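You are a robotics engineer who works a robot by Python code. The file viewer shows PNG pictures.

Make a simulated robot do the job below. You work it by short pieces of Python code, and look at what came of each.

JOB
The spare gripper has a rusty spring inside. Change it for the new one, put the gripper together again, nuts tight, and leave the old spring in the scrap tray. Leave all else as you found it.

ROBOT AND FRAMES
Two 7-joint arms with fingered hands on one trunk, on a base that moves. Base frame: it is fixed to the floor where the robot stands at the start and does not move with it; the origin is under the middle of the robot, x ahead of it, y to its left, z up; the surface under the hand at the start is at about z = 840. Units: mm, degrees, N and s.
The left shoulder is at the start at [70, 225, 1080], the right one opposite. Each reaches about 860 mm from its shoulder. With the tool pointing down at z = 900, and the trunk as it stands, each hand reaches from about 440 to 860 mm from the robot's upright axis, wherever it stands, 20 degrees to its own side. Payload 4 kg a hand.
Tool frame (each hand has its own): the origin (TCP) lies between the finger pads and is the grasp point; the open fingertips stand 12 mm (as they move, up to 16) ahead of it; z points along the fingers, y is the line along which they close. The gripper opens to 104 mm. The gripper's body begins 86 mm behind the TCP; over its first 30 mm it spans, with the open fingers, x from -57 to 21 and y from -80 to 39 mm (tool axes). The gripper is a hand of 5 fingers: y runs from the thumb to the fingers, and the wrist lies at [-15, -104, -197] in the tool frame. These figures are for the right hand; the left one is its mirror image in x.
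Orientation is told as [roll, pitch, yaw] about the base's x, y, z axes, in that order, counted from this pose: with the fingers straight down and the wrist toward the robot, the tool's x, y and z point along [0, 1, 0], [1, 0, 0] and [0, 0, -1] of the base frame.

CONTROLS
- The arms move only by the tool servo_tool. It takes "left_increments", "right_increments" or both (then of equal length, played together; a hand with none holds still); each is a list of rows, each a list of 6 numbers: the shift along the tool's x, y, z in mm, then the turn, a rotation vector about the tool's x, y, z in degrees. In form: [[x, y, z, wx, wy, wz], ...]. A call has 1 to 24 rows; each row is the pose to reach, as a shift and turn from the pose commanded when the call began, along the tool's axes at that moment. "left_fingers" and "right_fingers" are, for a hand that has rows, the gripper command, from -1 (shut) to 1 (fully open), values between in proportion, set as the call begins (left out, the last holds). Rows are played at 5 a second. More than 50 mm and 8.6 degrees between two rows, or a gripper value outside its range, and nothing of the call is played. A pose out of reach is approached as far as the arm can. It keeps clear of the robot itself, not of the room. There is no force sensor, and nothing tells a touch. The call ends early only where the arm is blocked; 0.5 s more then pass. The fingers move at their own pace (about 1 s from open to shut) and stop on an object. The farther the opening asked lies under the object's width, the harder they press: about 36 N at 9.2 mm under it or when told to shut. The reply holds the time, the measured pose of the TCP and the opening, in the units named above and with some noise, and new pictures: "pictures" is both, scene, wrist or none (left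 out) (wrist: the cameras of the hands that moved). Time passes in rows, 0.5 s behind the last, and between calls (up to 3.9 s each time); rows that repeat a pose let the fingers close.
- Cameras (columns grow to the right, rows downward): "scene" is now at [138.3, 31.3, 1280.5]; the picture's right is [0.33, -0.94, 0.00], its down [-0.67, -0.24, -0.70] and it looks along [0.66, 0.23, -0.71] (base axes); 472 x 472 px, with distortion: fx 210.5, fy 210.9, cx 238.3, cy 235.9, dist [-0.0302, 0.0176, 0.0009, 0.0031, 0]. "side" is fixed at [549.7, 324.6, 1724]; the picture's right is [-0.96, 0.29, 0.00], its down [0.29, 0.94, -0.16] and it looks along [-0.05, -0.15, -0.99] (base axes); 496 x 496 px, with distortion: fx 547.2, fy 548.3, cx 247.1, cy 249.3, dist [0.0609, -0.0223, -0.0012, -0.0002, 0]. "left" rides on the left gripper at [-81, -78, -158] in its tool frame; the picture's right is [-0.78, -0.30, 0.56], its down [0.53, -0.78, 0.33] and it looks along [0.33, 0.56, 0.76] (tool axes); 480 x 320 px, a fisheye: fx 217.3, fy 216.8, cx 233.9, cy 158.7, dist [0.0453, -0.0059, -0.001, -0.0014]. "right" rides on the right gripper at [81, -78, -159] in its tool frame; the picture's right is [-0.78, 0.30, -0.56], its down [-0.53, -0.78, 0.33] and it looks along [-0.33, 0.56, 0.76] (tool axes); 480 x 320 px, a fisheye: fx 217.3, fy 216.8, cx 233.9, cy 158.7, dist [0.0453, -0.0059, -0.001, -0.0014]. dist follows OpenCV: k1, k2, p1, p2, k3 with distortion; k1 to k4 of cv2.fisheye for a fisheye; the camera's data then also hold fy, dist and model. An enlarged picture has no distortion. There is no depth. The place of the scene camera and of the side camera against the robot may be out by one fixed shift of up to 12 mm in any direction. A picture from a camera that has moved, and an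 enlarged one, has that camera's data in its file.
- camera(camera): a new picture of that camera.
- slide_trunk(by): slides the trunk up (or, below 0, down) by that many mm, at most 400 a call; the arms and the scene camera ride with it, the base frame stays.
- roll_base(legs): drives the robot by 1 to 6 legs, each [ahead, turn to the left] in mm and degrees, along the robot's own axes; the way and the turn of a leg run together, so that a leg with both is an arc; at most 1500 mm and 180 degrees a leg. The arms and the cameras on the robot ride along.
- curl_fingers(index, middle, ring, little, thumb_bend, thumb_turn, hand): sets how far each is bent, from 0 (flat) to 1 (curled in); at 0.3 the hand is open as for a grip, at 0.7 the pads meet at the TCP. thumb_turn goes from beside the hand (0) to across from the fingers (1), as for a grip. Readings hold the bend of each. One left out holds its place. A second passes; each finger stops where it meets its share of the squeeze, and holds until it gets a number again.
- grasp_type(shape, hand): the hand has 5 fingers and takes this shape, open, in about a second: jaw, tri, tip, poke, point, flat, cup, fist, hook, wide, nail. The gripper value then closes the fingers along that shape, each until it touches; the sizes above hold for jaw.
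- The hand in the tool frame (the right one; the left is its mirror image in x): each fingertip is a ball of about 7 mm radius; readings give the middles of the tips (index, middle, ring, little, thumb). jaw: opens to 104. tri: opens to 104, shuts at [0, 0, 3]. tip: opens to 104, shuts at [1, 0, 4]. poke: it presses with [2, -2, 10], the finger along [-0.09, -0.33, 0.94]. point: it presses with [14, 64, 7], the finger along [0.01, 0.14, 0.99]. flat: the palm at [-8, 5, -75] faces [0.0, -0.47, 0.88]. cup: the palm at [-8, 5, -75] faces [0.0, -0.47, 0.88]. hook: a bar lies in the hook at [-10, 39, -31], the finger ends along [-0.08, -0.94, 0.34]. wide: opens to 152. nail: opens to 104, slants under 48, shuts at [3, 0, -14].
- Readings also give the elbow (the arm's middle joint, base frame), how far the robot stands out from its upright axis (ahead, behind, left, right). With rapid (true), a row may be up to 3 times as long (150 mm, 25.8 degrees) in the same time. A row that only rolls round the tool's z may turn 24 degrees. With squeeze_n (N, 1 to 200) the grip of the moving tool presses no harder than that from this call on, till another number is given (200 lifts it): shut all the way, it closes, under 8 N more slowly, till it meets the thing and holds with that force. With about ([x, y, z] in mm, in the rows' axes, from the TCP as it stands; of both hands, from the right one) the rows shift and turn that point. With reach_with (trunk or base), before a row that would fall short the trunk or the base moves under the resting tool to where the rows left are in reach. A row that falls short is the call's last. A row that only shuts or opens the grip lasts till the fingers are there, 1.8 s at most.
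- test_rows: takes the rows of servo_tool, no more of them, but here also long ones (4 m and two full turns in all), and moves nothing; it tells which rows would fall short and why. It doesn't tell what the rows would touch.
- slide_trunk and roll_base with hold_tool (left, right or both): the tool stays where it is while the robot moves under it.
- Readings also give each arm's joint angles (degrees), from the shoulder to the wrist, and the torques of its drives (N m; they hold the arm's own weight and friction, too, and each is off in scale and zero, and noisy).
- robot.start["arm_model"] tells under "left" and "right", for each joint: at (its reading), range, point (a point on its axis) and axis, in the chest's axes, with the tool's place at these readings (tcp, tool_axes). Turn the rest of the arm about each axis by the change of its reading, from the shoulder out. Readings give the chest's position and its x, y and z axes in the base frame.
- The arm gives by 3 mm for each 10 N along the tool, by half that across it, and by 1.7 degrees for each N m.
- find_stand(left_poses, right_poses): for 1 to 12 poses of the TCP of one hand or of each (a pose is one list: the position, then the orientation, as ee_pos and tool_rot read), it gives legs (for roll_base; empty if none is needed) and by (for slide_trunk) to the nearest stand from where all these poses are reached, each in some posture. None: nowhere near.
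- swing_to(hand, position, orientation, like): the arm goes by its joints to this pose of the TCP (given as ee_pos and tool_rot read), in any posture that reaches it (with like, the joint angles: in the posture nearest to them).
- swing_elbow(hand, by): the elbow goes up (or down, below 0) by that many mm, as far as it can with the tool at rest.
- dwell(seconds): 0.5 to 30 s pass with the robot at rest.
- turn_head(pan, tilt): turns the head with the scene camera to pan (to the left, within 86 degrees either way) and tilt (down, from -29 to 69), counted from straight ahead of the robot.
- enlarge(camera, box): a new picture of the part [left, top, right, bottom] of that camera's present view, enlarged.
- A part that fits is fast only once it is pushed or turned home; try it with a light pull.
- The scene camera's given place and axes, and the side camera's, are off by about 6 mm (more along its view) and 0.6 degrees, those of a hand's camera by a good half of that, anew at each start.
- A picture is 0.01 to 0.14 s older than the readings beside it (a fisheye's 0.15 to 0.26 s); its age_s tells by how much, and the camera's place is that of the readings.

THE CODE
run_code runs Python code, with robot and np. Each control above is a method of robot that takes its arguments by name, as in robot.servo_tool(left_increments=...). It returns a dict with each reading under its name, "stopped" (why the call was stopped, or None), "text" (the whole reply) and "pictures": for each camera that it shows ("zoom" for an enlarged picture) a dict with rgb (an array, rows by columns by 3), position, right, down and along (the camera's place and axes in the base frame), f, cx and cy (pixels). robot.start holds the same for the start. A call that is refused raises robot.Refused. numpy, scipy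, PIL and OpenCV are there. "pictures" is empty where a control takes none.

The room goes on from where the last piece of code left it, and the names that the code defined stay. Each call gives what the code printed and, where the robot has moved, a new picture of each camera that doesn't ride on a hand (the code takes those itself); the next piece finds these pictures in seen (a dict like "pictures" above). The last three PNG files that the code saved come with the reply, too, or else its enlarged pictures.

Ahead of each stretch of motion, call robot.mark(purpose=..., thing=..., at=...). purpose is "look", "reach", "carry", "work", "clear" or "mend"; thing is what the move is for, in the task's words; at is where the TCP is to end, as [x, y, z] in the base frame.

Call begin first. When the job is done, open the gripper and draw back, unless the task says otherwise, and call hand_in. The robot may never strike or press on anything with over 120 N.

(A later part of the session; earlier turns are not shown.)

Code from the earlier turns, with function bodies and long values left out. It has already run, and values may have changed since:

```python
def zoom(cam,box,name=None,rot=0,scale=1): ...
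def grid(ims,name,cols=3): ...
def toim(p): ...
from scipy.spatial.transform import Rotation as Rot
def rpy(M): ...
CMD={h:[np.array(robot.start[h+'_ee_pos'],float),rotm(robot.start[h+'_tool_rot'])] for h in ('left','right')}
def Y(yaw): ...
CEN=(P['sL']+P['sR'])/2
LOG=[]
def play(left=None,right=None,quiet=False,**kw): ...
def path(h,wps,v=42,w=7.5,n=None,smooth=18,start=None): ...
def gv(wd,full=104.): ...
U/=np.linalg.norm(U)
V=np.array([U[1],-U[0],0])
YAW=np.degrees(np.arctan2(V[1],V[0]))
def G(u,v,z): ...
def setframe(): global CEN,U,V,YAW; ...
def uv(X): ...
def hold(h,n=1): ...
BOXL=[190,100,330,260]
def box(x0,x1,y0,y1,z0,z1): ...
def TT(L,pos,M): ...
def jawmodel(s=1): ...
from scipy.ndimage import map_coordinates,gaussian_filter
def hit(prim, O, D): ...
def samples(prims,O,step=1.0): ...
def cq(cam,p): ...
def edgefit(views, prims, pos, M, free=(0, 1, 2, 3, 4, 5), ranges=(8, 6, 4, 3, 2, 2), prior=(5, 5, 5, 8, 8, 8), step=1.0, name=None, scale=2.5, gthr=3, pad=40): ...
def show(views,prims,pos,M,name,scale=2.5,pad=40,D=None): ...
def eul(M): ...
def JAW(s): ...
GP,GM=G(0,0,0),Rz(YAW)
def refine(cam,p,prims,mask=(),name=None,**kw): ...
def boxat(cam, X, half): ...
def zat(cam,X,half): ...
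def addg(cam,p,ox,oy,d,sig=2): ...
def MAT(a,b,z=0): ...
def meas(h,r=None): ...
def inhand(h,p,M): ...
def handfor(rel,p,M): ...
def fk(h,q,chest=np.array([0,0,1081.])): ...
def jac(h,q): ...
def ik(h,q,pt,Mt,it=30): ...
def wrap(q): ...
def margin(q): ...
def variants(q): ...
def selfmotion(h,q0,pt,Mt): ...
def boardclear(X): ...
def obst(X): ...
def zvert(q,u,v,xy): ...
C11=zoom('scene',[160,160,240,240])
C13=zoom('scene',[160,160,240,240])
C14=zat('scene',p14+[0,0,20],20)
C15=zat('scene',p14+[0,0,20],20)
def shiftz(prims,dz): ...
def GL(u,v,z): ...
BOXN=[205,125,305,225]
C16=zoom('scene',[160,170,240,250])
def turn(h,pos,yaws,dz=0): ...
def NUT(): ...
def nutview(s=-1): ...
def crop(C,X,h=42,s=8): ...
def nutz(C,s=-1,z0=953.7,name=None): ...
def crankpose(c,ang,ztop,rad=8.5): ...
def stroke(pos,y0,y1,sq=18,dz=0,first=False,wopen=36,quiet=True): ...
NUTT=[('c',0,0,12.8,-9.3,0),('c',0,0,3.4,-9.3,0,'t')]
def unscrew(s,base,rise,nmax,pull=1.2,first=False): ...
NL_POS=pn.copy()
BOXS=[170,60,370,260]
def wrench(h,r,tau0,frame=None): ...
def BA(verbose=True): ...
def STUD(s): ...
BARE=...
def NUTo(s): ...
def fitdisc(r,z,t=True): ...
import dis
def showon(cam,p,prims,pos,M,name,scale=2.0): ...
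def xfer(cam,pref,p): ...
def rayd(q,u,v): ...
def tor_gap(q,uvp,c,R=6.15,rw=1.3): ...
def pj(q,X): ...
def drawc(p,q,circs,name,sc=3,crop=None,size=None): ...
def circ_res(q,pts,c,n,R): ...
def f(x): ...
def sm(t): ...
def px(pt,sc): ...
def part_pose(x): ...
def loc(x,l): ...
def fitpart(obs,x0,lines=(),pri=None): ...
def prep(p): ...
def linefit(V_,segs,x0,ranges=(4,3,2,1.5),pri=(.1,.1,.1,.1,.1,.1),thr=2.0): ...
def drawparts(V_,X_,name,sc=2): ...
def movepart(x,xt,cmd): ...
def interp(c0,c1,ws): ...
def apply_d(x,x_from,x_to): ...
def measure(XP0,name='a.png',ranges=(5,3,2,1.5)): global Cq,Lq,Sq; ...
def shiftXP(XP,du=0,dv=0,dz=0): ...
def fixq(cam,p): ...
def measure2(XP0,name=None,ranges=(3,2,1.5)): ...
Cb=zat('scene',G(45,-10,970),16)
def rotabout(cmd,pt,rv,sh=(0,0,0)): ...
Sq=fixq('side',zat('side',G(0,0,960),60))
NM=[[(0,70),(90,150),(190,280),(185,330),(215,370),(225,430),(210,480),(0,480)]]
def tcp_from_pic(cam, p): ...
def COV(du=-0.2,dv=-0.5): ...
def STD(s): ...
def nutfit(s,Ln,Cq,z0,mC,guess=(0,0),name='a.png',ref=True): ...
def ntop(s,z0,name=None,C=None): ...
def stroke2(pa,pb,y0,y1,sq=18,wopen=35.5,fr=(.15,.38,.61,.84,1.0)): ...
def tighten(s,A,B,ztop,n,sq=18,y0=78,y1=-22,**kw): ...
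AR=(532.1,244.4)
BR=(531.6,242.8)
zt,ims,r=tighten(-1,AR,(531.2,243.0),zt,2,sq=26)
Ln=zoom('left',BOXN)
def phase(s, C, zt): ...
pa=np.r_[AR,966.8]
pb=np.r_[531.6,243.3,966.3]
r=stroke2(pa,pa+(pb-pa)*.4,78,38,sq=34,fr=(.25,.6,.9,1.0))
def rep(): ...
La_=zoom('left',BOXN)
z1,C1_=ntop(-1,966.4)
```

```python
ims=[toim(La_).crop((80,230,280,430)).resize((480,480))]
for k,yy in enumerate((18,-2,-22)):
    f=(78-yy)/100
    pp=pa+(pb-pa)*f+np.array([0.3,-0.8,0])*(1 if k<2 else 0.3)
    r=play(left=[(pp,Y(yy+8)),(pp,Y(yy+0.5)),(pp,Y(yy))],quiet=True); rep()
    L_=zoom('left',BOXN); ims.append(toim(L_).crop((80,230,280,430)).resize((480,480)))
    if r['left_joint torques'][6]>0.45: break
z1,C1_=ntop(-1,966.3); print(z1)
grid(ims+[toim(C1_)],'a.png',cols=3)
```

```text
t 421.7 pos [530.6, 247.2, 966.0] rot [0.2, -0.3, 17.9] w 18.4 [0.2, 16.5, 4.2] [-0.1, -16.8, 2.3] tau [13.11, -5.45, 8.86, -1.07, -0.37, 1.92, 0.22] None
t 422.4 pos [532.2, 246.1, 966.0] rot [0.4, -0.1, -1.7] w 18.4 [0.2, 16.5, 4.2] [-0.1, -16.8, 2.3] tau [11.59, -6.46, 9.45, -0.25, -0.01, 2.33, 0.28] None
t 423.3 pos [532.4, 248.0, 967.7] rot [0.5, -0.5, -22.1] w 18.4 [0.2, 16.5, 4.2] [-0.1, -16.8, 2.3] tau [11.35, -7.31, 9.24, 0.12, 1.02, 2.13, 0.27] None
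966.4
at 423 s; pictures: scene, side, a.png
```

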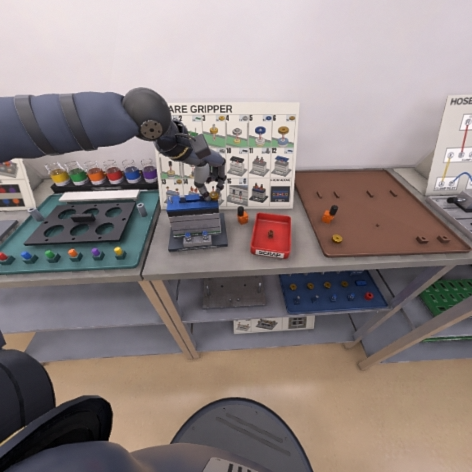

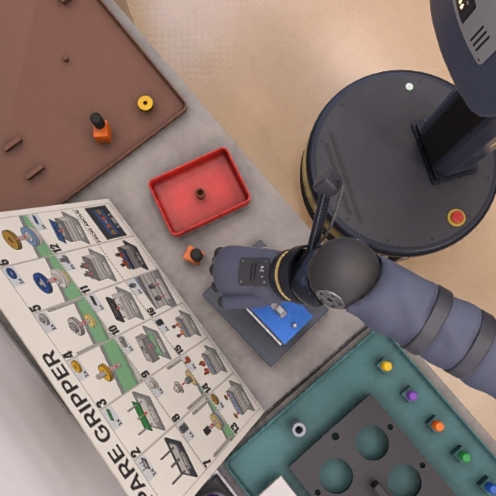

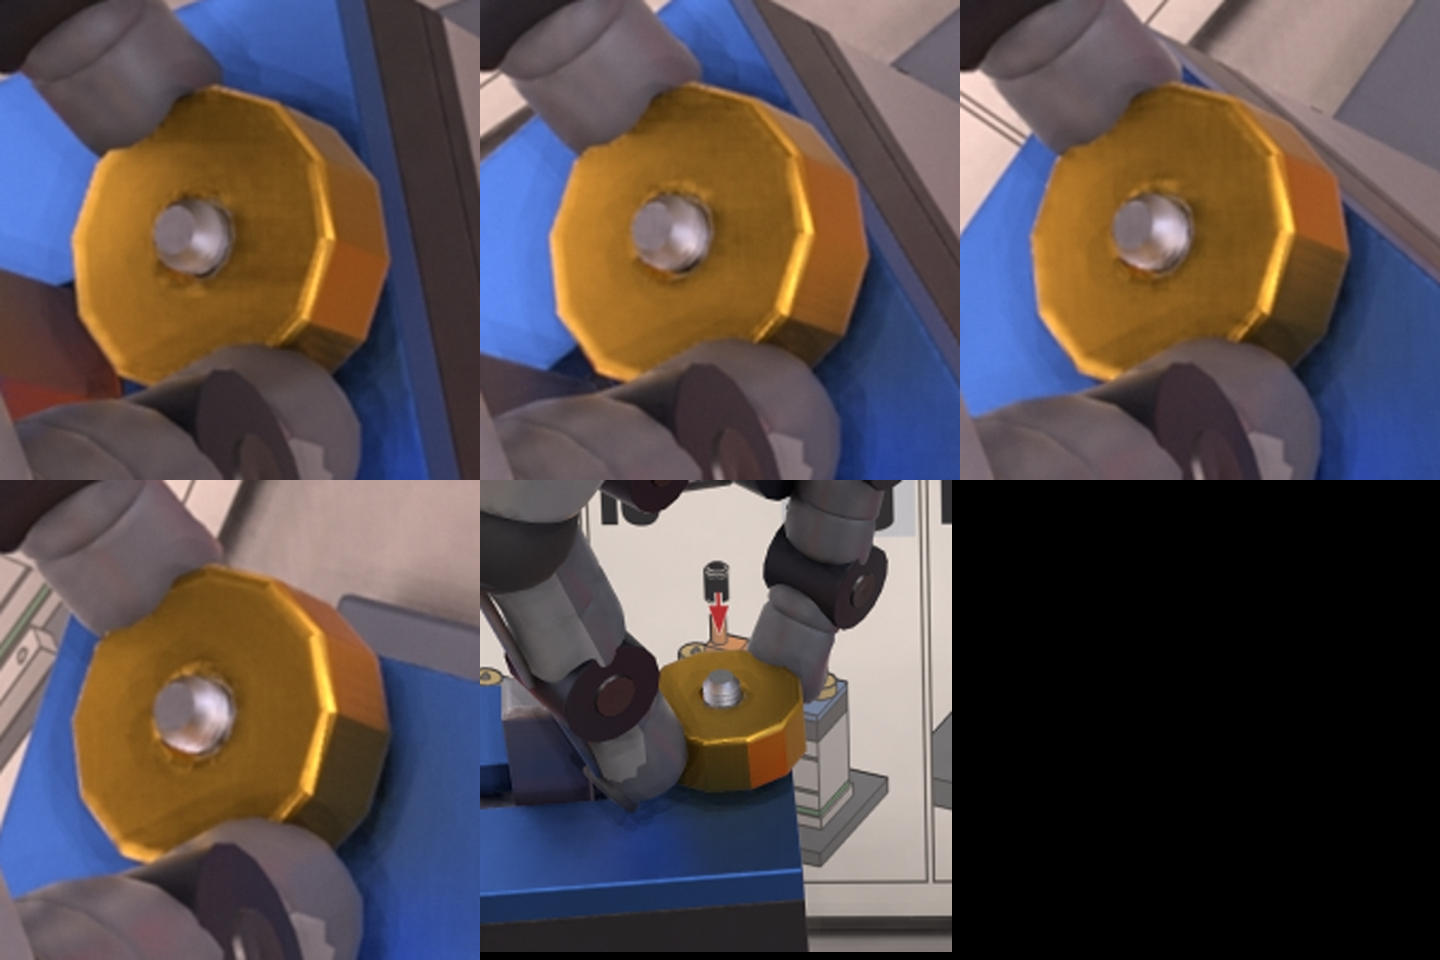

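```python
def ncrop(): return toim(zoom('left',BOXN)).crop((80,230,280,430)).resize((400,400))
def firm(s,A,B,z,sq=34,y0=78,ys=(58,38,18,-2,-22),lim=0.42):
    global r
    pa=np.r_[A,z+0.3]; pb=np.r_[B,z]
    pc=CMD['left'][0].copy(); yc=rpy(CMD['left'][1])[2]
    play(hold('left',1)+[(pc+(pa-pc)*f,Y(yc+(y0-yc)*f)) for f in (.15,.38,.61,.84,1.0)],left_fingers=gv(35.5),quiet=True)
    r=play(hold('left',1),left_fingers=-1,squeeze_n=sq,quiet=True); rep(); ims=[ncrop()]
    for yy in ys:
        pp=pa+(pb-pa)*(y0-yy)/100
        r=play(left=[(pp,Y(yy+8)),(pp,Y(yy+0.5)),(pp,Y(yy))],quiet=True); rep(); ims.append(ncrop())
        t=r['left_fingertips']
        if r['left_joint torques'][6]>lim or abs(t[0][0]-t[4][0])>7 or r['stopped']: break
    return ims
ims=firm(-1,(532.7,245.0),(532.0,244.2),966.4)
z1,C1_=ntop(-1,966.2); print(z1)
grid(ims+[toim(C1_).resize((400,400))],'a.png',cols=4)
```

```text
t 427.3 pos [530.1, 245.3, 965.8] rot [0.2, 0.1, 78.1] w 17.6 [-0.5, 15.6, 3.6] [-1.3, -16.9, 2.9] tau [15.87, -1.8, 6.62, -2.93, -0.9, -0.47, 0.04] None
t 428.2 pos [529.9, 245.1, 965.8] rot [0.2, 0.0, 57.8] w 17.2 [0.1, 17.2, 3.4] [-2.9, -15.7, 1.9] tau [15.54, -1.86, 6.98, -3.38, -1.49, 0.05, 0.04] None
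t 429.0 pos [531.6, 245.3, 966.1] rot [0.2, -0.1, 38.3] w 17.3 [0.1, 17.2, 3.4] [-3.0, -16.1, 2.2] tau [14.38, -3.53, 8.07, -2.49, -1.06, 0.93, -0.03] None
t 429.8 pos [531.5, 246.4, 966.6] rot [0.2, -0.2, 18.3] w 17.4 [0.1, 17.2, 3.4] [-3.0, -16.1, 2.2] tau [12.76, -4.36, 8.21, -1.83, -0.94, 1.3, -0.03] None
t 430.8 pos [531.9, 241.6, 966.9] rot [0.1, 0.0, -1.7] w 17.4 [0.1, 17.2, 3.4] [-4.6, -14.7, 2.7] tau [12.36, -3.26, 7.5, -3.02, -0.8, 0.15, -0.27] None
t 431.9 pos [529.2, 235.7, 969.7] rot [-0.3, -0.2, -22.5] w 10.5 [-3.3, 2.2, 0.0] [-1.7, -2.0, -2.4] tau [11.71, 0.74, 5.02, -7.67, -3.03, -1.41, -0.51] None
966.59
at 432 s; pictures: scene, side, a.png
```

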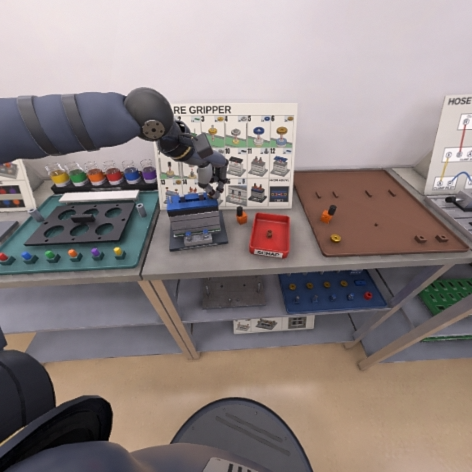

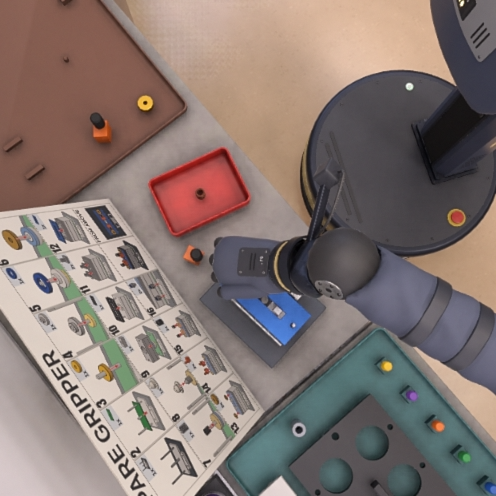

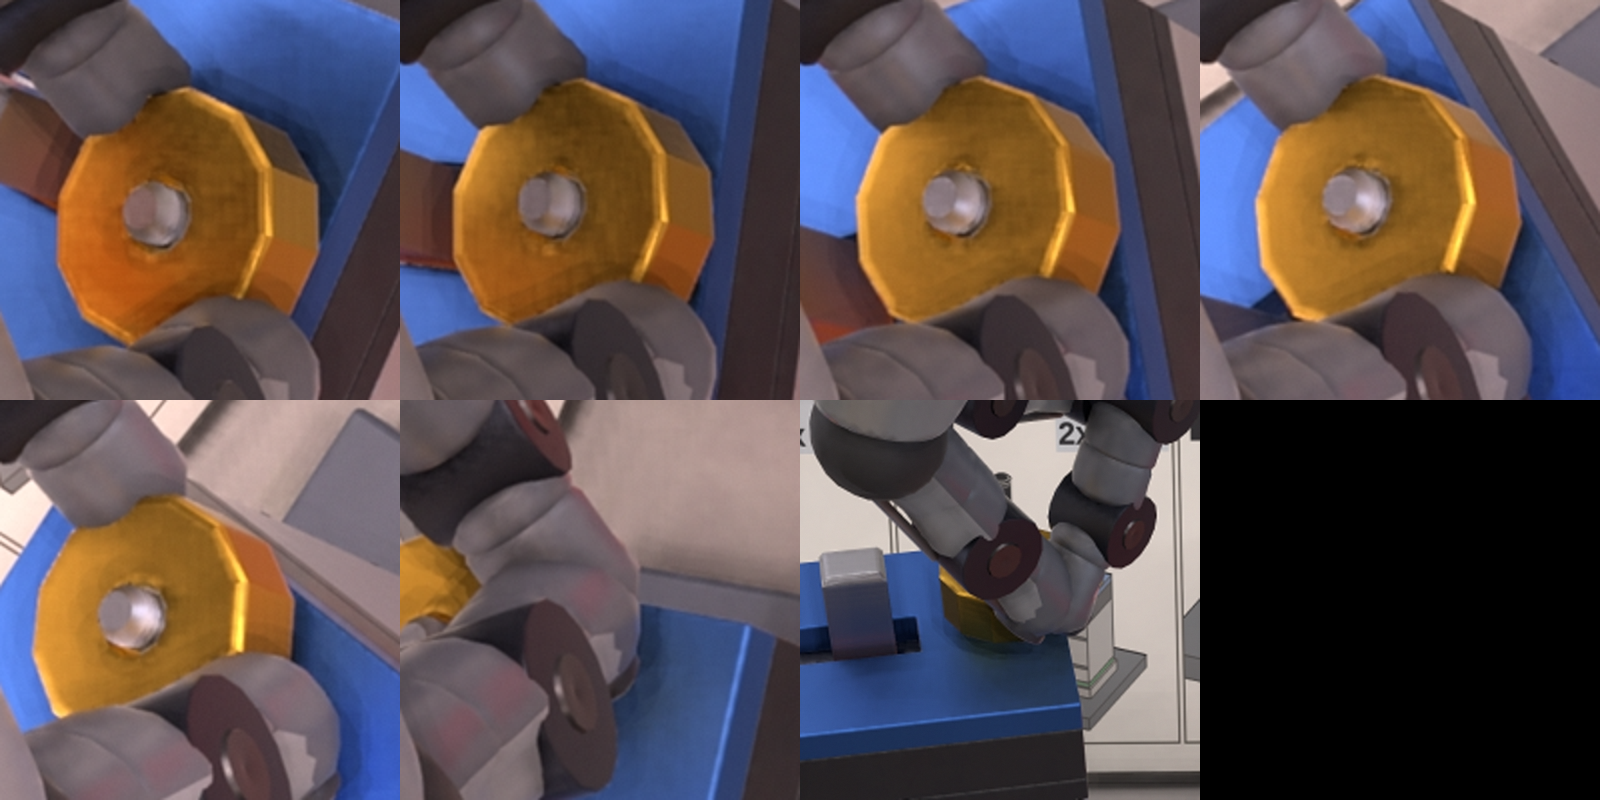

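```python
Sq2=fixq('side',zat('side',G(0,0,960),60)); Cq2=fixq('scene',zat('scene',G(0,0,935),33))
grid([toim(Cq2).resize((900,900)),toim(Sq2).resize((900,900))],'a.png',cols=2)
Lq=zoom('left',BOXL); toim(Lq).resize((800,800)).save('b.png')
for Z_ in (Sq,Sq2): pass
pp,MM,info=edgefit([('side',Sq2,[[(0,0),(330,0),(496,100),(496,260),(330,290),(130,260),(0,200)]])],[('b',-63.5,63.5,-77.3,77.3,842,853.6),('b',-28.2,27.2,-62.1,61.7,948.3,953.0),('b',-27.7,27.7,-61.9,61.9,868.9,948,'n')],GP.copy(),GM,free=(0,1,5),ranges=(25,18,12,8,5,3,2),prior=(20,20,20,20,20,20),name='c.png')
print(uv(pp),Rot.from_matrix(MM@GM.T).as_rotvec(degrees=True),info)
```

```text
[-0.9  6.6  0. ] [0.         0.         3.20439237] n=471 med=0.29
at 432 s; pictures: a.png, b.png, c.png
```

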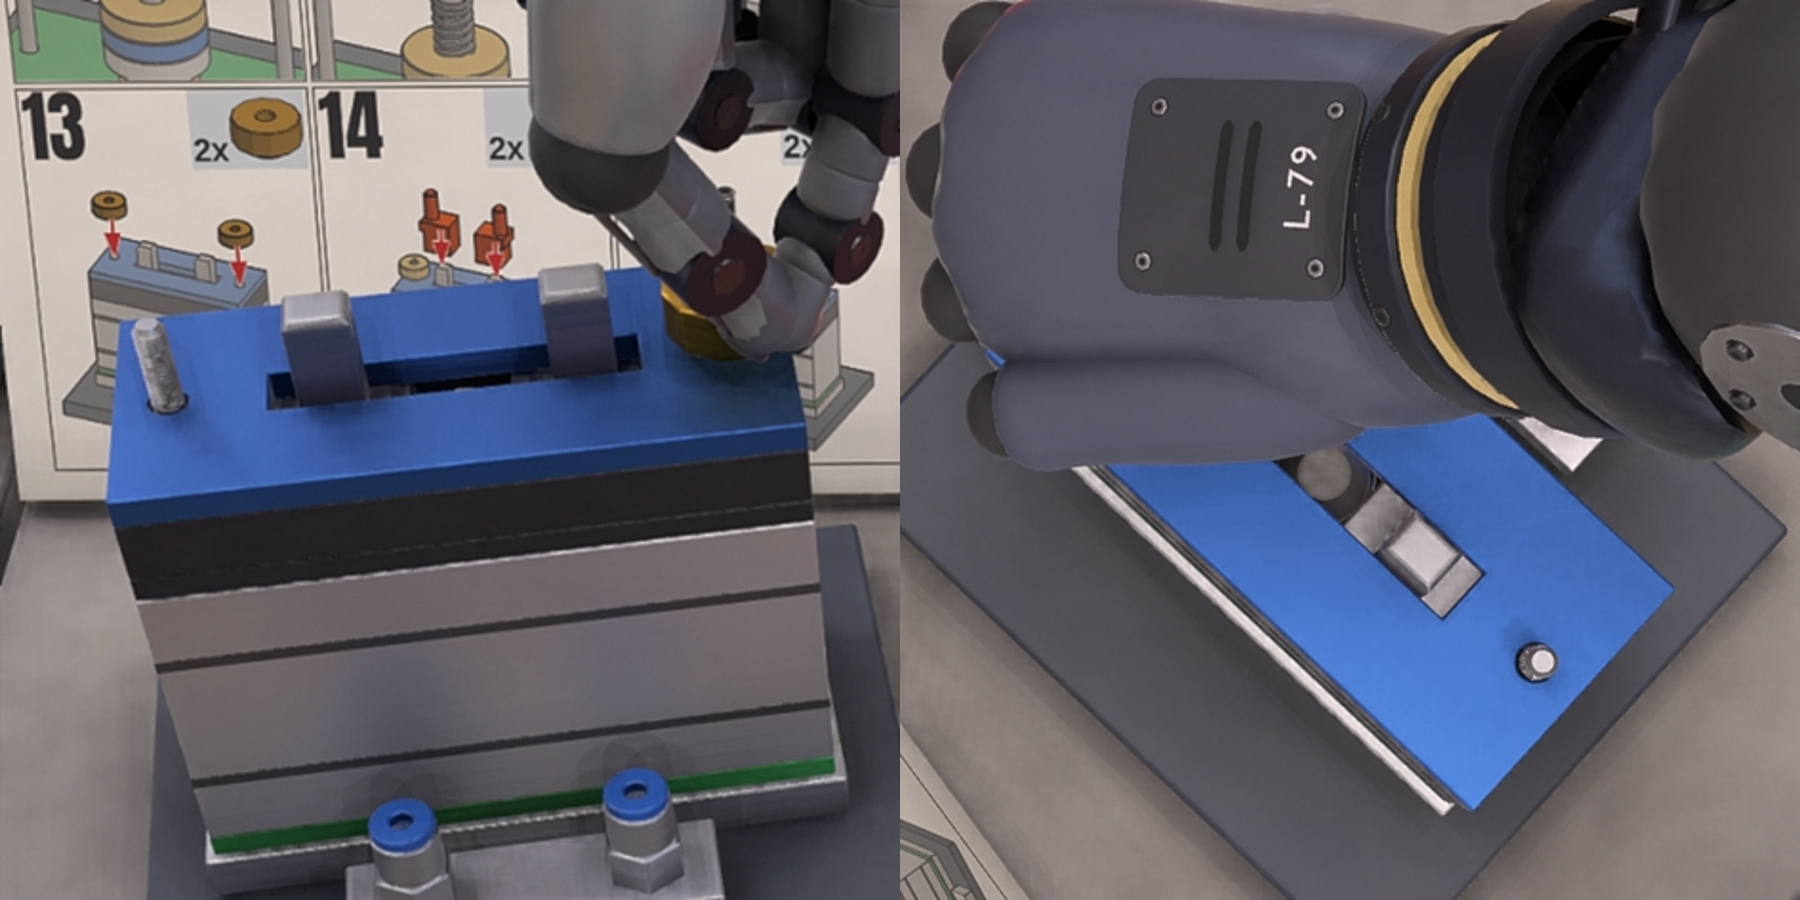

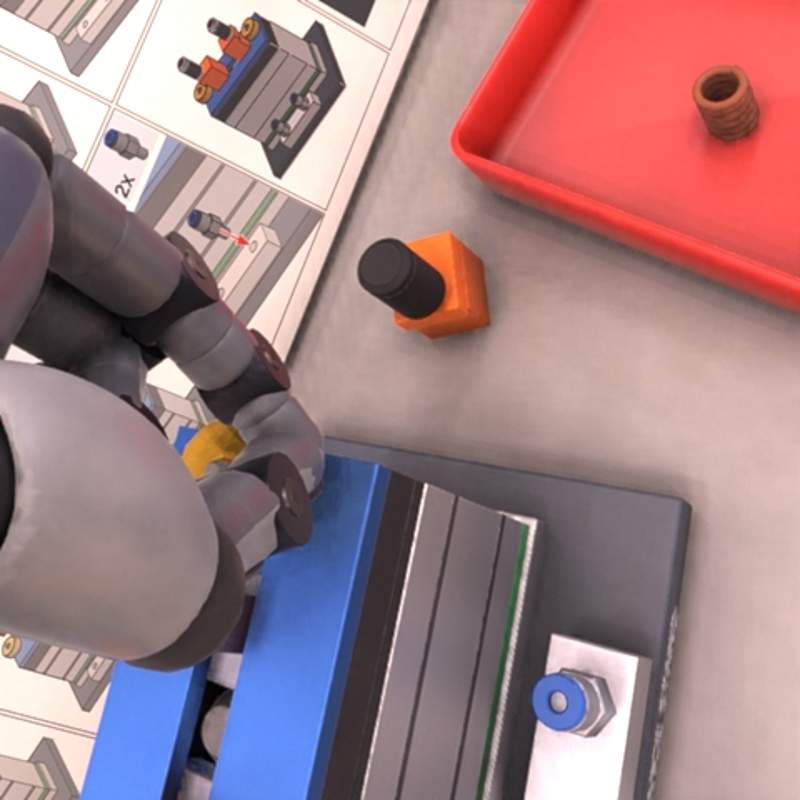

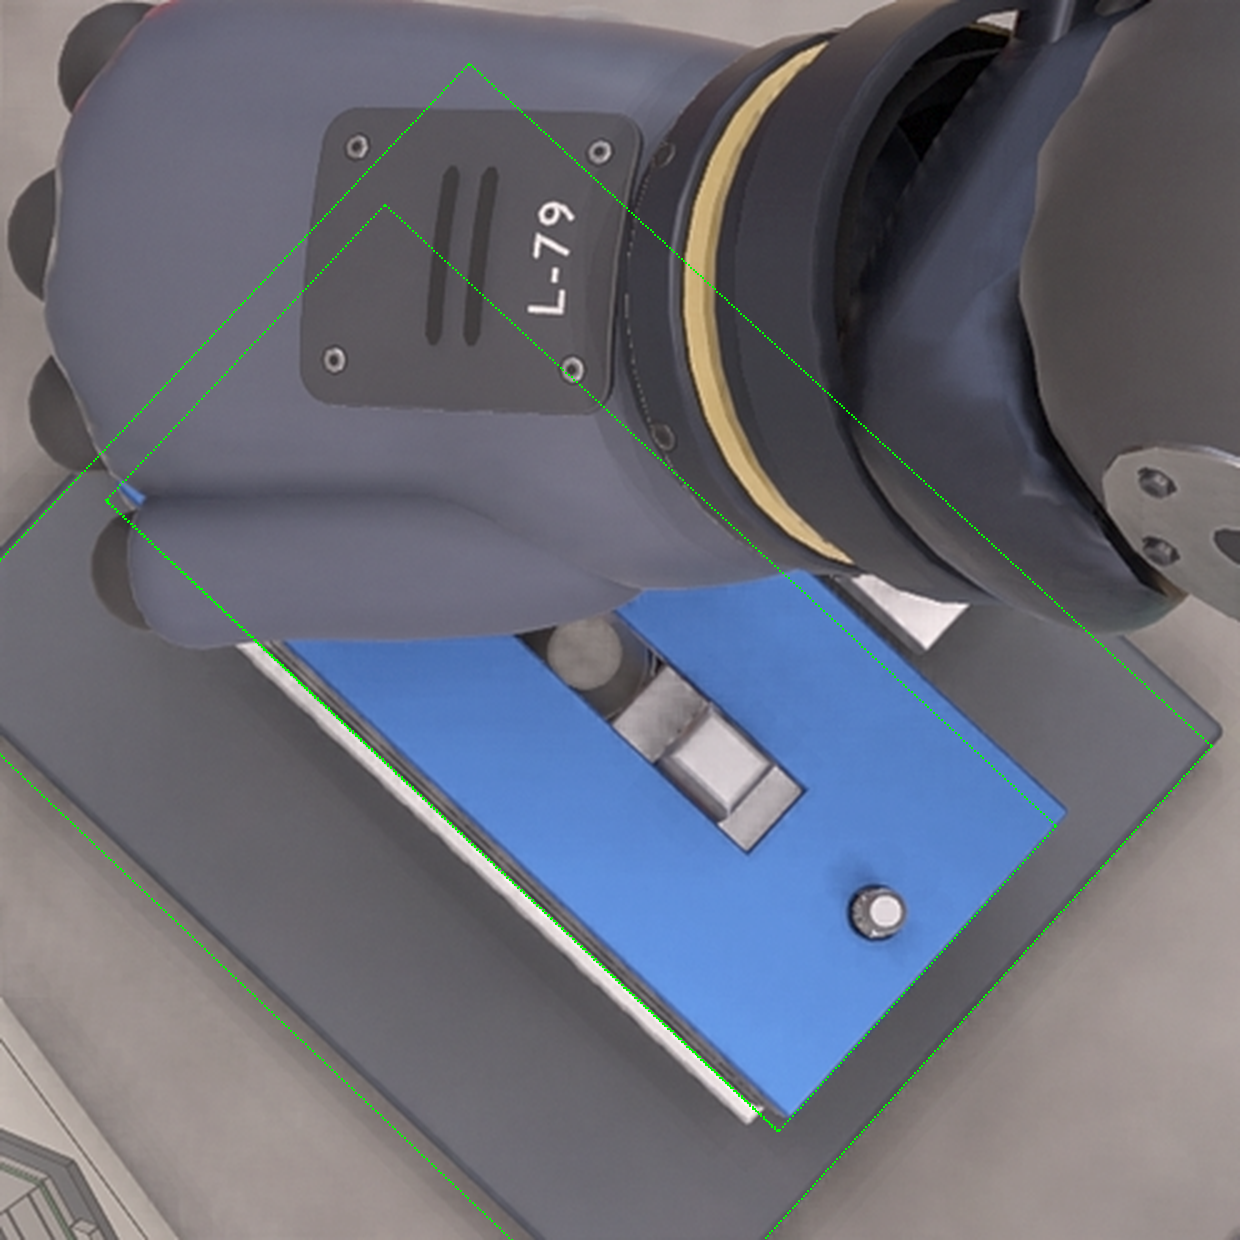

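```python
robot.mark(purpose='clear',thing='right nut',at=[540,200,1000])
pl=[(np.array([529.5,237.5,969.]),Y(-22)),(np.array([527.0,231.5,972.]),Y(-22)),(np.array([526.5,229.,984.]),Y(-22)),(np.array([527.,228.,996.]),Y(-20)),(np.array([527.,228.,1000.]),Y(-18))]
r=play(left=pl)
Sq2=fixq('side',zat('side',G(0,0,960),66)); Cq2=fixq('scene',zat('scene',G(0,0,920),42))
Lq=zoom('left',BOXS)
grid([toim(Cq2).resize((900,900)),toim(Sq2).resize((900,900))],'a.png',cols=2)
toim(Lq).resize((900,900)).save('b.png')
```

```text
t=433.4 left pos [ 527.8  226.7 1002.3] rot [0.0, -0.1, -18.0] dpos [ 0.8 -1.3  2.3] drot [-0.  -0.1  0. ] w 0.4 stopped None
   tips [[-1.8, 1.7, 3.2], [8.7, -3.4, -48.7], [25.0, -7.1, -58.4], [36.9, -7.5, -64.5], [5.0, -3.8, 2.3]] q [126.4, 59.8, -112.5, 113.5, 88.2, -61.1, 37.8] tau [12.45, -4.63, 7.13, -2.29, -0.47, 0.61, 0.02]
at 434 s; pictures: scene, side, a.png, b.png
```

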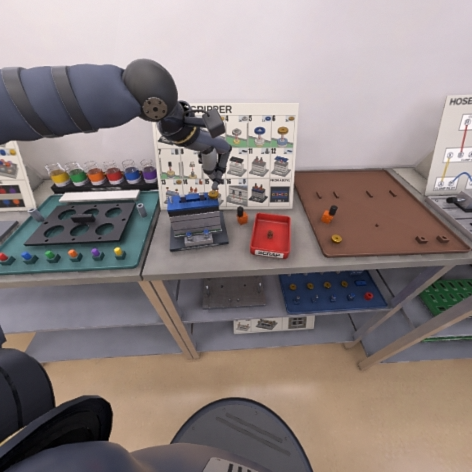

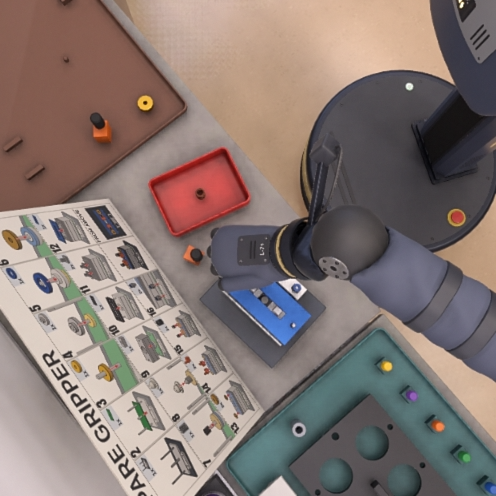

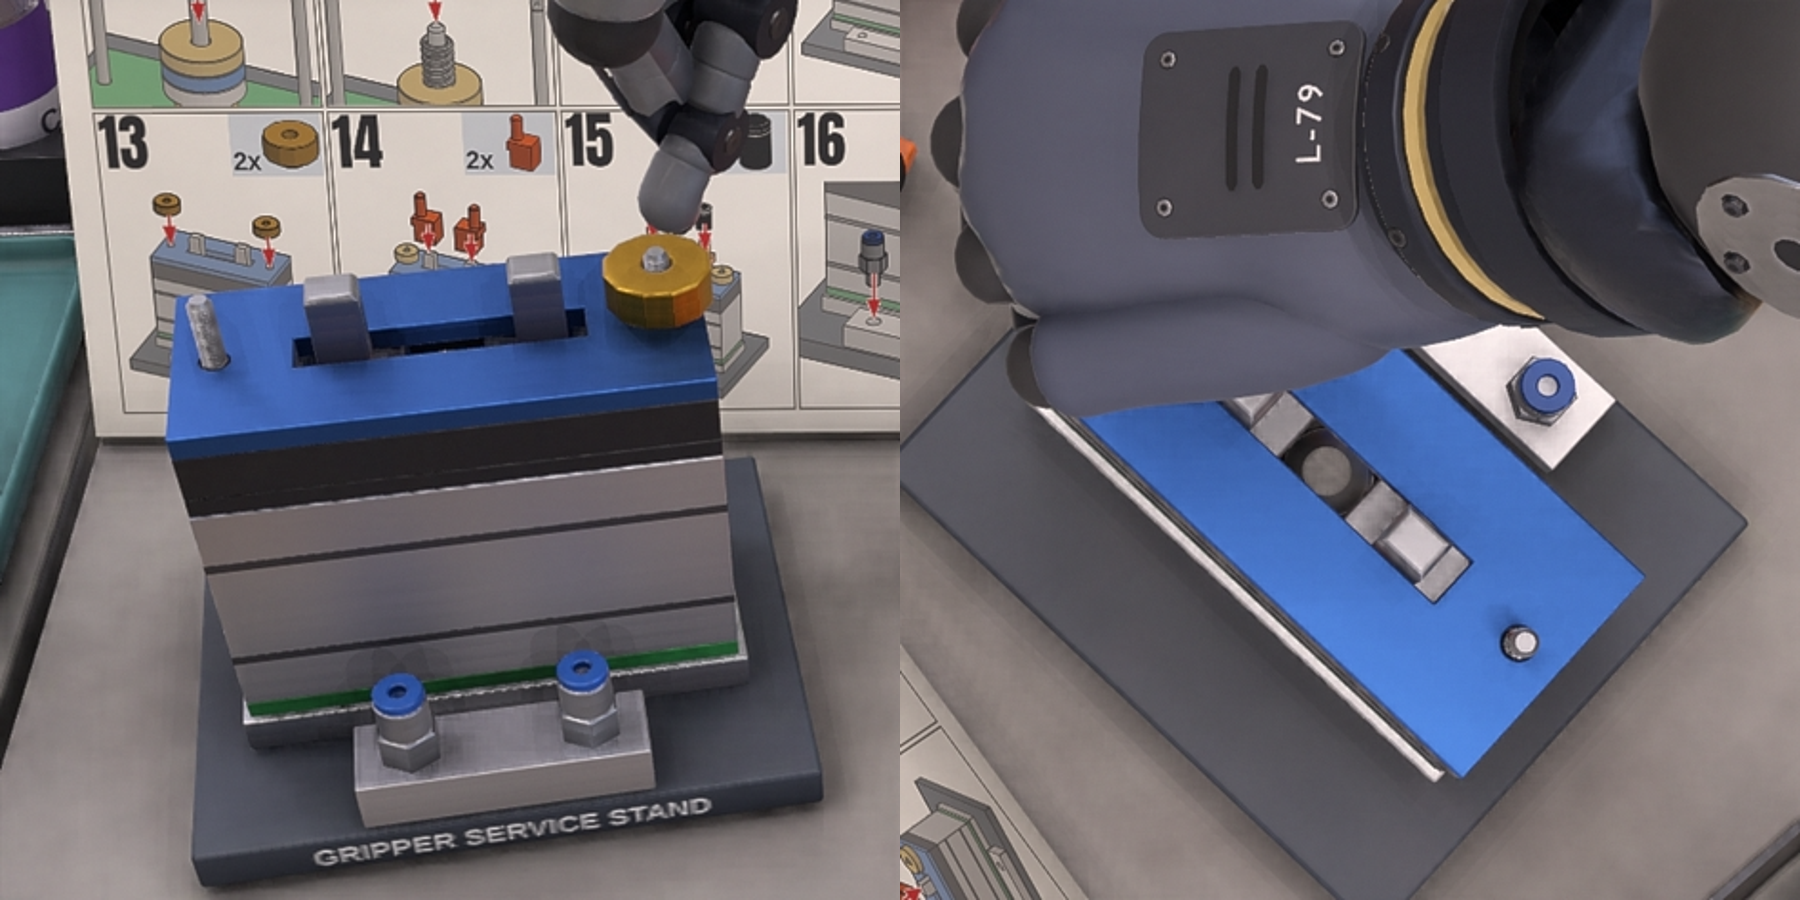

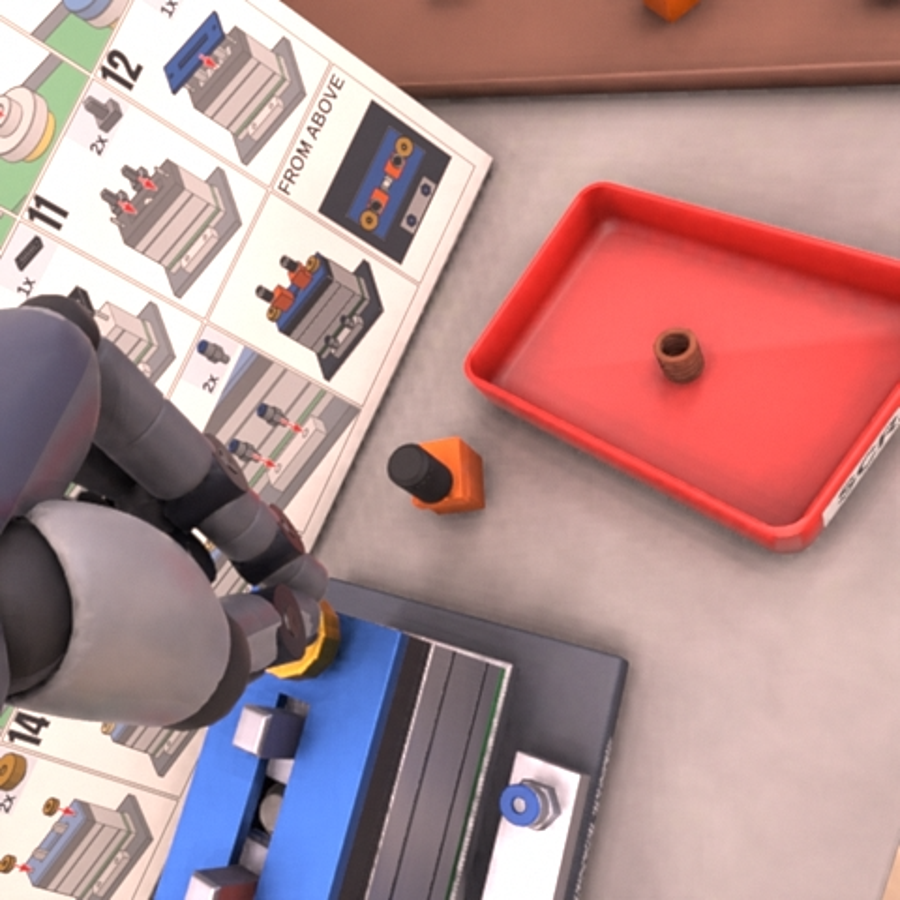

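```python
tg=np.array([602.5,-79.5,872.])
robot.mark(purpose='reach',thing='left nut',at=[602.5,-79.5,857.7])
pl=path('left',[((555,120,985),-17),((592,-40,935),-15),(tg+[0,0,25],-15),(tg,-15)],v=44)+[(tg+[0,0,-0.3],Y(-15))]
r=play(left=pl,left_fingers=gv(37))
Ln=zoom('left',BOXN)
pn,Mn,info=edgefit([('left',Ln,NM)],NUTT,np.array(NL_POS,float),np.eye(3),free=(0,1),name='b.png')
print(pn,info,inhand('left',pn,Mn)[0])
Sq2=fixq('side',zat('side',G(0,4,960),66)); Cq2=fixq('scene',zat('scene',G(0,0,920),42))
FULL=[('b',-63.5,63.5,-77.3,77.3,842,853.6)]+[b_ for b_ in BARE[:7]]+[('b',-29.6,29.6,-63.6,63.6,853.6,864.7),('b',-27.7,27.7,-61.9,61.9,864.7,948.3,'n'),('b',-28.2,27.2,-62.1,61.7,948.3,953.0),('c',0,52,2.95,953,967.5),('c',0,52,1.9,967.5,970,'t'),('c',0,-52,12.6,957,966.3)]
M3=Rot.from_rotvec([0,0,np.radians(3.2)]).as_matrix()@GM
pp,MM,info=edgefit([('side',Sq2,()),('scene',Cq2,())],FULL,G(-0.9,4.3,0),M3,free=(0,1,5),ranges=(8,5,3,2,2),prior=(20,20,20,20,20,20),name='a.png',scale=2)
print(uv(pp),Rot.from_matrix(MM@GM.T).as_rotvec(degrees=True),info)
pp0,MM0,info=edgefit([('side',Sq,())],FULL[:-1],G(0,0,0),GM,free=(0,1,5),ranges=(8,5,3,2,2),prior=(20,20,20,20,20,20))
print('before',uv(pp0),Rot.from_matrix(MM0@GM.T).as_rotvec(degrees=True),info)
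dis.dis(setframe)
```

```text
t=436.2 left pos [602.6 -81.6 872.4] rot [0.2, 0.0, -14.9] dpos [ 0.1 -2.1  0.7] drot [ 0.2 -0.1  0.1] w 35.6 stopped None
   tips [[0.4, 24.8, 4.6], [9.1, -3.1, -48.0], [24.9, -7.0, -55.0], [36.4, -8.4, -61.3], [0.3, -26.1, 3.2]] q [106.1, 4.3, -114.1, 82.0, 72.3, -54.5, 74.0] tau [18.44, 1.96, 6.48, -2.64, -0.52, 0.32, -0.03]
[602.61715322 -78.06979953 858.5       ] n=143 med=0.54 [ 3.36737108 -0.89115384 13.91183907]
[-1.3  3.9  0. ] [0.         0.         3.10642579] n=3354 med=0.71
before [-0.4 -0.7  0. ] [0.         0.         0.03291938] n=1700 med=0.52
  7           RESUME                   0

  9           LOAD_GLOBAL              0 (P)
              LOAD_CONST               1 ('sL')
              BINARY_SUBSCR
              LOAD_GLOBAL              0 (P)
              LOAD_CONST               2 ('sR')
              BINARY_SUBSCR
              BINARY_OP                0 (+)
              LOAD_CONST               3 (2)
              BINARY_OP               11 (/)
              STORE_GLOBAL             1 (CEN)

 10           LOAD_GLOBAL              0 (P)
              LOAD_CONST               1 ('sL')
              BINARY_SUBSCR
              LOAD_GLOBAL              0 (P)
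              LOAD_CONST               2 ('sR')
              BINARY_SUBSCR
              BINARY_OP               10 (-)
              LOAD_GLOBAL              0 (P)
              LOAD_CONST               4 ('bFL')
              BINARY_SUBSCR
              LOAD_GLOBAL              0 (P)
              LOAD_CONST               5 ('bFR')
              BINARY_SUBSCR
              BINARY_OP               10 (-)
              BINARY_OP                0 (+)
              LOAD_GLOBAL              0 (P)
              LOAD_CONST               6 ('bBL')
              BINARY_SUBSCR
              LOAD_GLOBAL              0 (P)
              LOAD_CONST               7 ('bBR')
              BINARY_SUBSCR
              BINARY_OP               10 (-)
              BINARY_OP                0 (+)
              STORE_GLOBAL             2 (U)
              LOAD_CONST               8 (0)
              LOAD_GLOBAL              4 (U)
              LOAD_CONST               3 (2)
              STORE_SUBSCR
              LOAD_GLOBAL              4 (U)
              LOAD_GLOBAL              6 (np)
              LOAD_ATTR                8 (linalg)
              LOAD_ATTR               11 (norm + NULL|self)
              LOAD_GLOBAL              4 (U)
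              CALL                     1
              BINARY_OP               24 (/=)
              STORE_GLOBAL             2 (U)
              LOAD_GLOBAL              6 (np)
              LOAD_ATTR               13 (array + NULL|self)
              LOAD_GLOBAL              4 (U)
              LOAD_CONST               9 (1)
              BINARY_SUBSCR
              LOAD_GLOBAL              4 (U)
              LOAD_CONST               8 (0)
              BINARY_SUBSCR
              UNARY_NEGATIVE
              LOAD_CONST               8 (0)
              BUILD_LIST               3
              CALL                     1
              STORE_GLOBAL             7 (V)
              LOAD_GLOBAL              6 (np)
              LOAD_ATTR               17 (degrees + NULL|self)
              LOAD_GLOBAL              6 (np)
              LOAD_ATTR               19 (arctan2 + NULL|self)
              LOAD_GLOBAL             14 (V)
              LOAD_CONST               9 (1)
              BINARY_SUBSCR
              LOAD_GLOBAL             14 (V)
              LOAD_CONST               8 (0)
              BINARY_SUBSCR
              CALL                     2
              CALL                     1
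              STORE_GLOBAL            10 (YAW)

 11           LOAD_GLOBAL             23 (print + NULL)
              LOAD_CONST              10 ('CEN')
              LOAD_GLOBAL              2 (CEN)
              LOAD_ATTR               25 (round + NULL|self)
              LOAD_CONST               3 (2)
              CALL                     1
              LOAD_CONST              11 ('YAW')
              LOAD_GLOBAL             25 (round + NULL)
              LOAD_GLOBAL             20 (YAW)
              LOAD_CONST               3 (2)
              CALL                     2
              CALL                     4
              POP_TOP
              RETURN_CONST             0 (None)
at 436 s; pictures: scene, side, b.png, a.png
```

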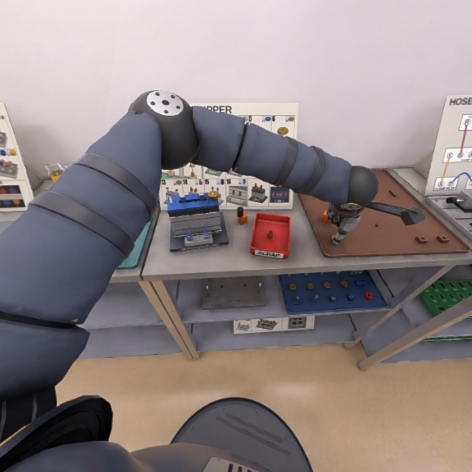

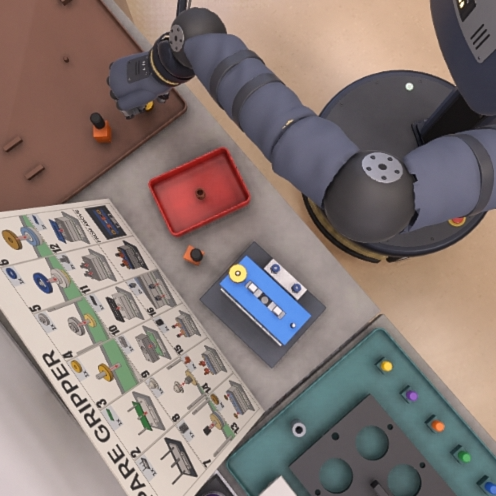

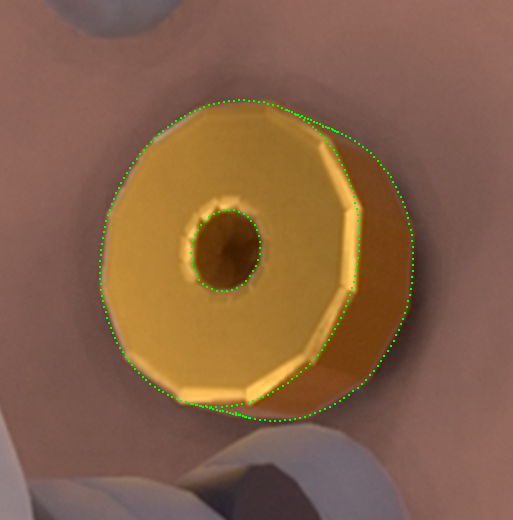

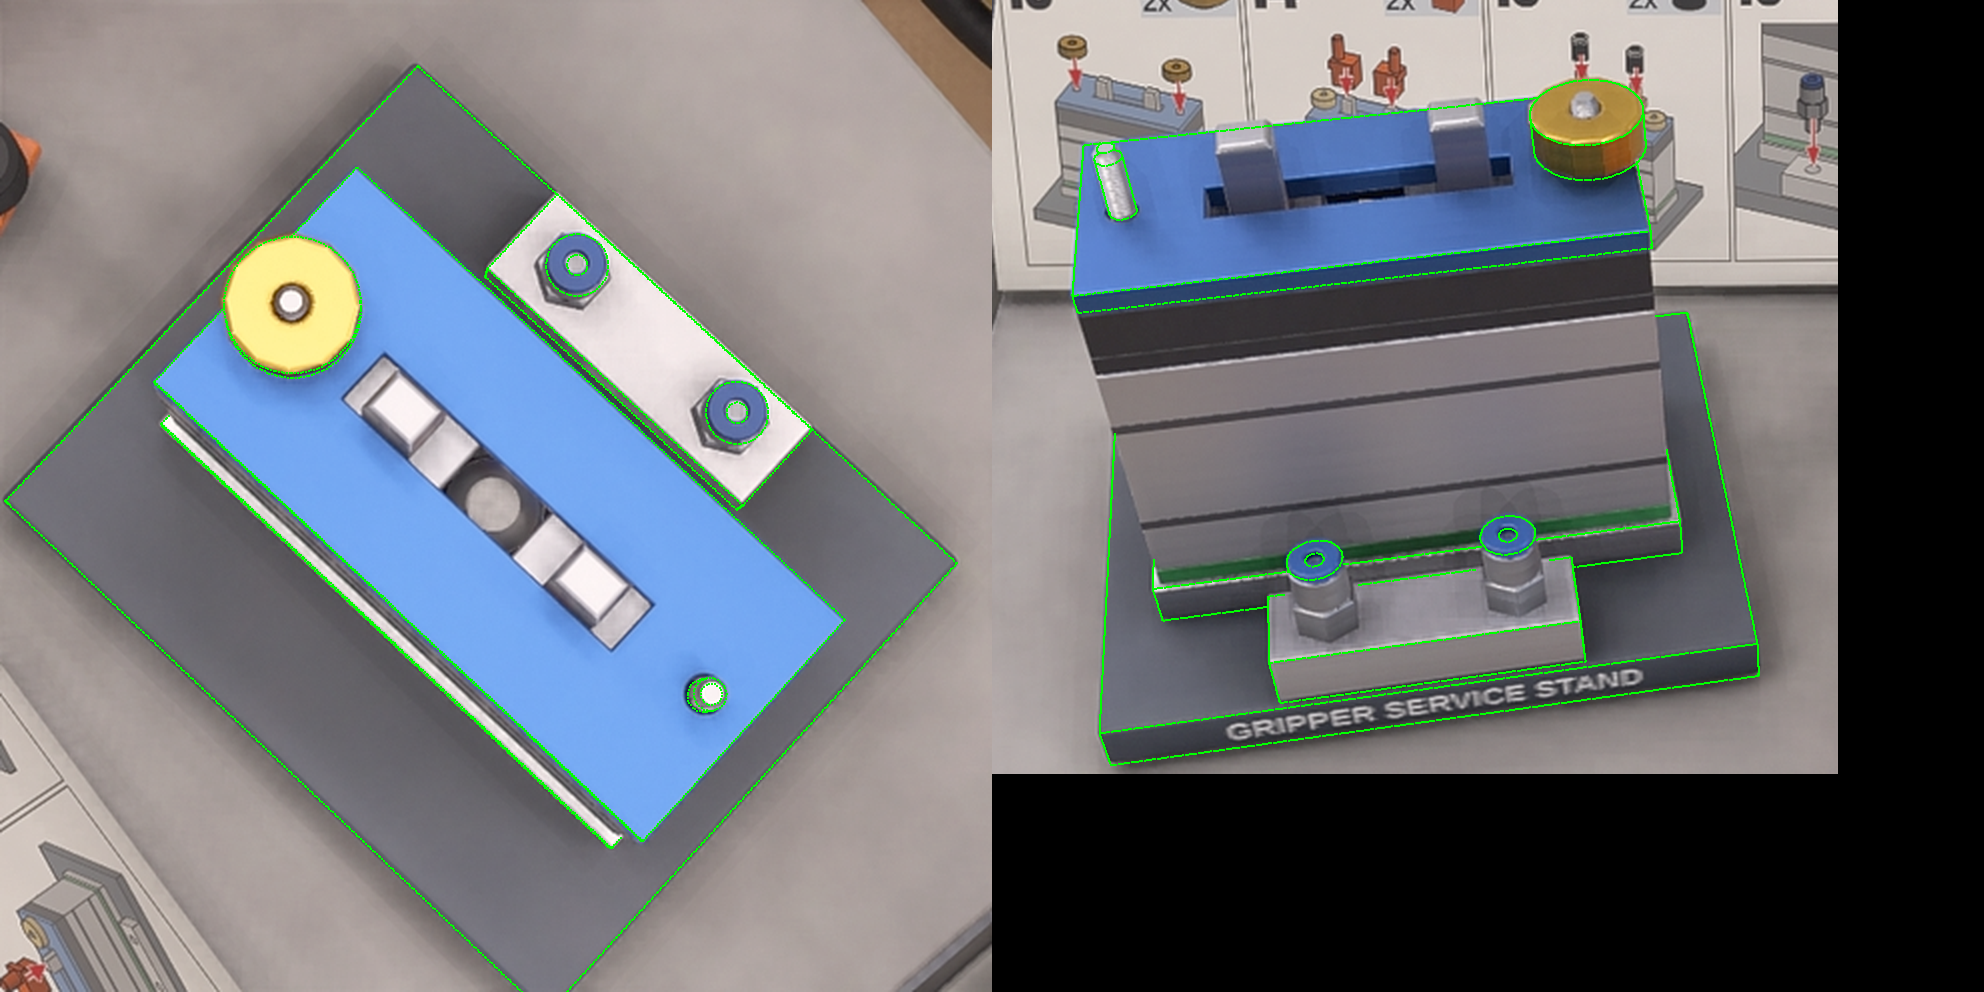

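```python
ps,Ms,info=edgefit([('side',Sq2,())],FULL,pp,MM,free=(0,1,5),ranges=(3,2,2),prior=(20,)*6); print('side',uv(ps),Rot.from_matrix(Ms@GM.T).as_rotvec(degrees=True),info)
pc_,Mc_,info=edgefit([('scene',Cq2,())],FULL[1:],pp,MM,free=(0,1,5),ranges=(3,2,2),prior=(20,)*6); print('scene',uv(pc_),Rot.from_matrix(Mc_@GM.T).as_rotvec(degrees=True),info)
OLDF=dict(CEN=CEN.copy(),U=U.copy(),V=V.copy(),YAW=YAW,GM=GM.copy(),GP=GP.copy())
print(CEN, [ (k,v['rgb'].shape,v['f']) for k,v in dict(C15=C15,C16=C16,Cb=Cb,C14=C14,C13=C13,C11=C11).items()])
# nut height relative to stud tip and cover in the original state
Cr=dict(C15); Cr.pop('_q',None)
toim(C15).resize((944,944)).save('a.png')
```

```text
side [-1.5  3.8  0. ] [0.         0.         3.32247028] n=1856 med=0.51
scene [-0.9  4.7  0. ] [0.        0.        3.3148967] n=1077 med=0.39
[508.61718523 290.23860849 970.679918  ] [('C15', (472, 472, 3), 2463.8), ('C16', (472, 472, 3), 1228.2), ('Cb', (472, 472, 3), 3041.0), ('C14', (472, 472, 3), 2463.8), ('C13', (472, 472, 3), 1226.9), ('C11', (472, 472, 3), 1226.9)]
at 436 s; pictures: a.png
```

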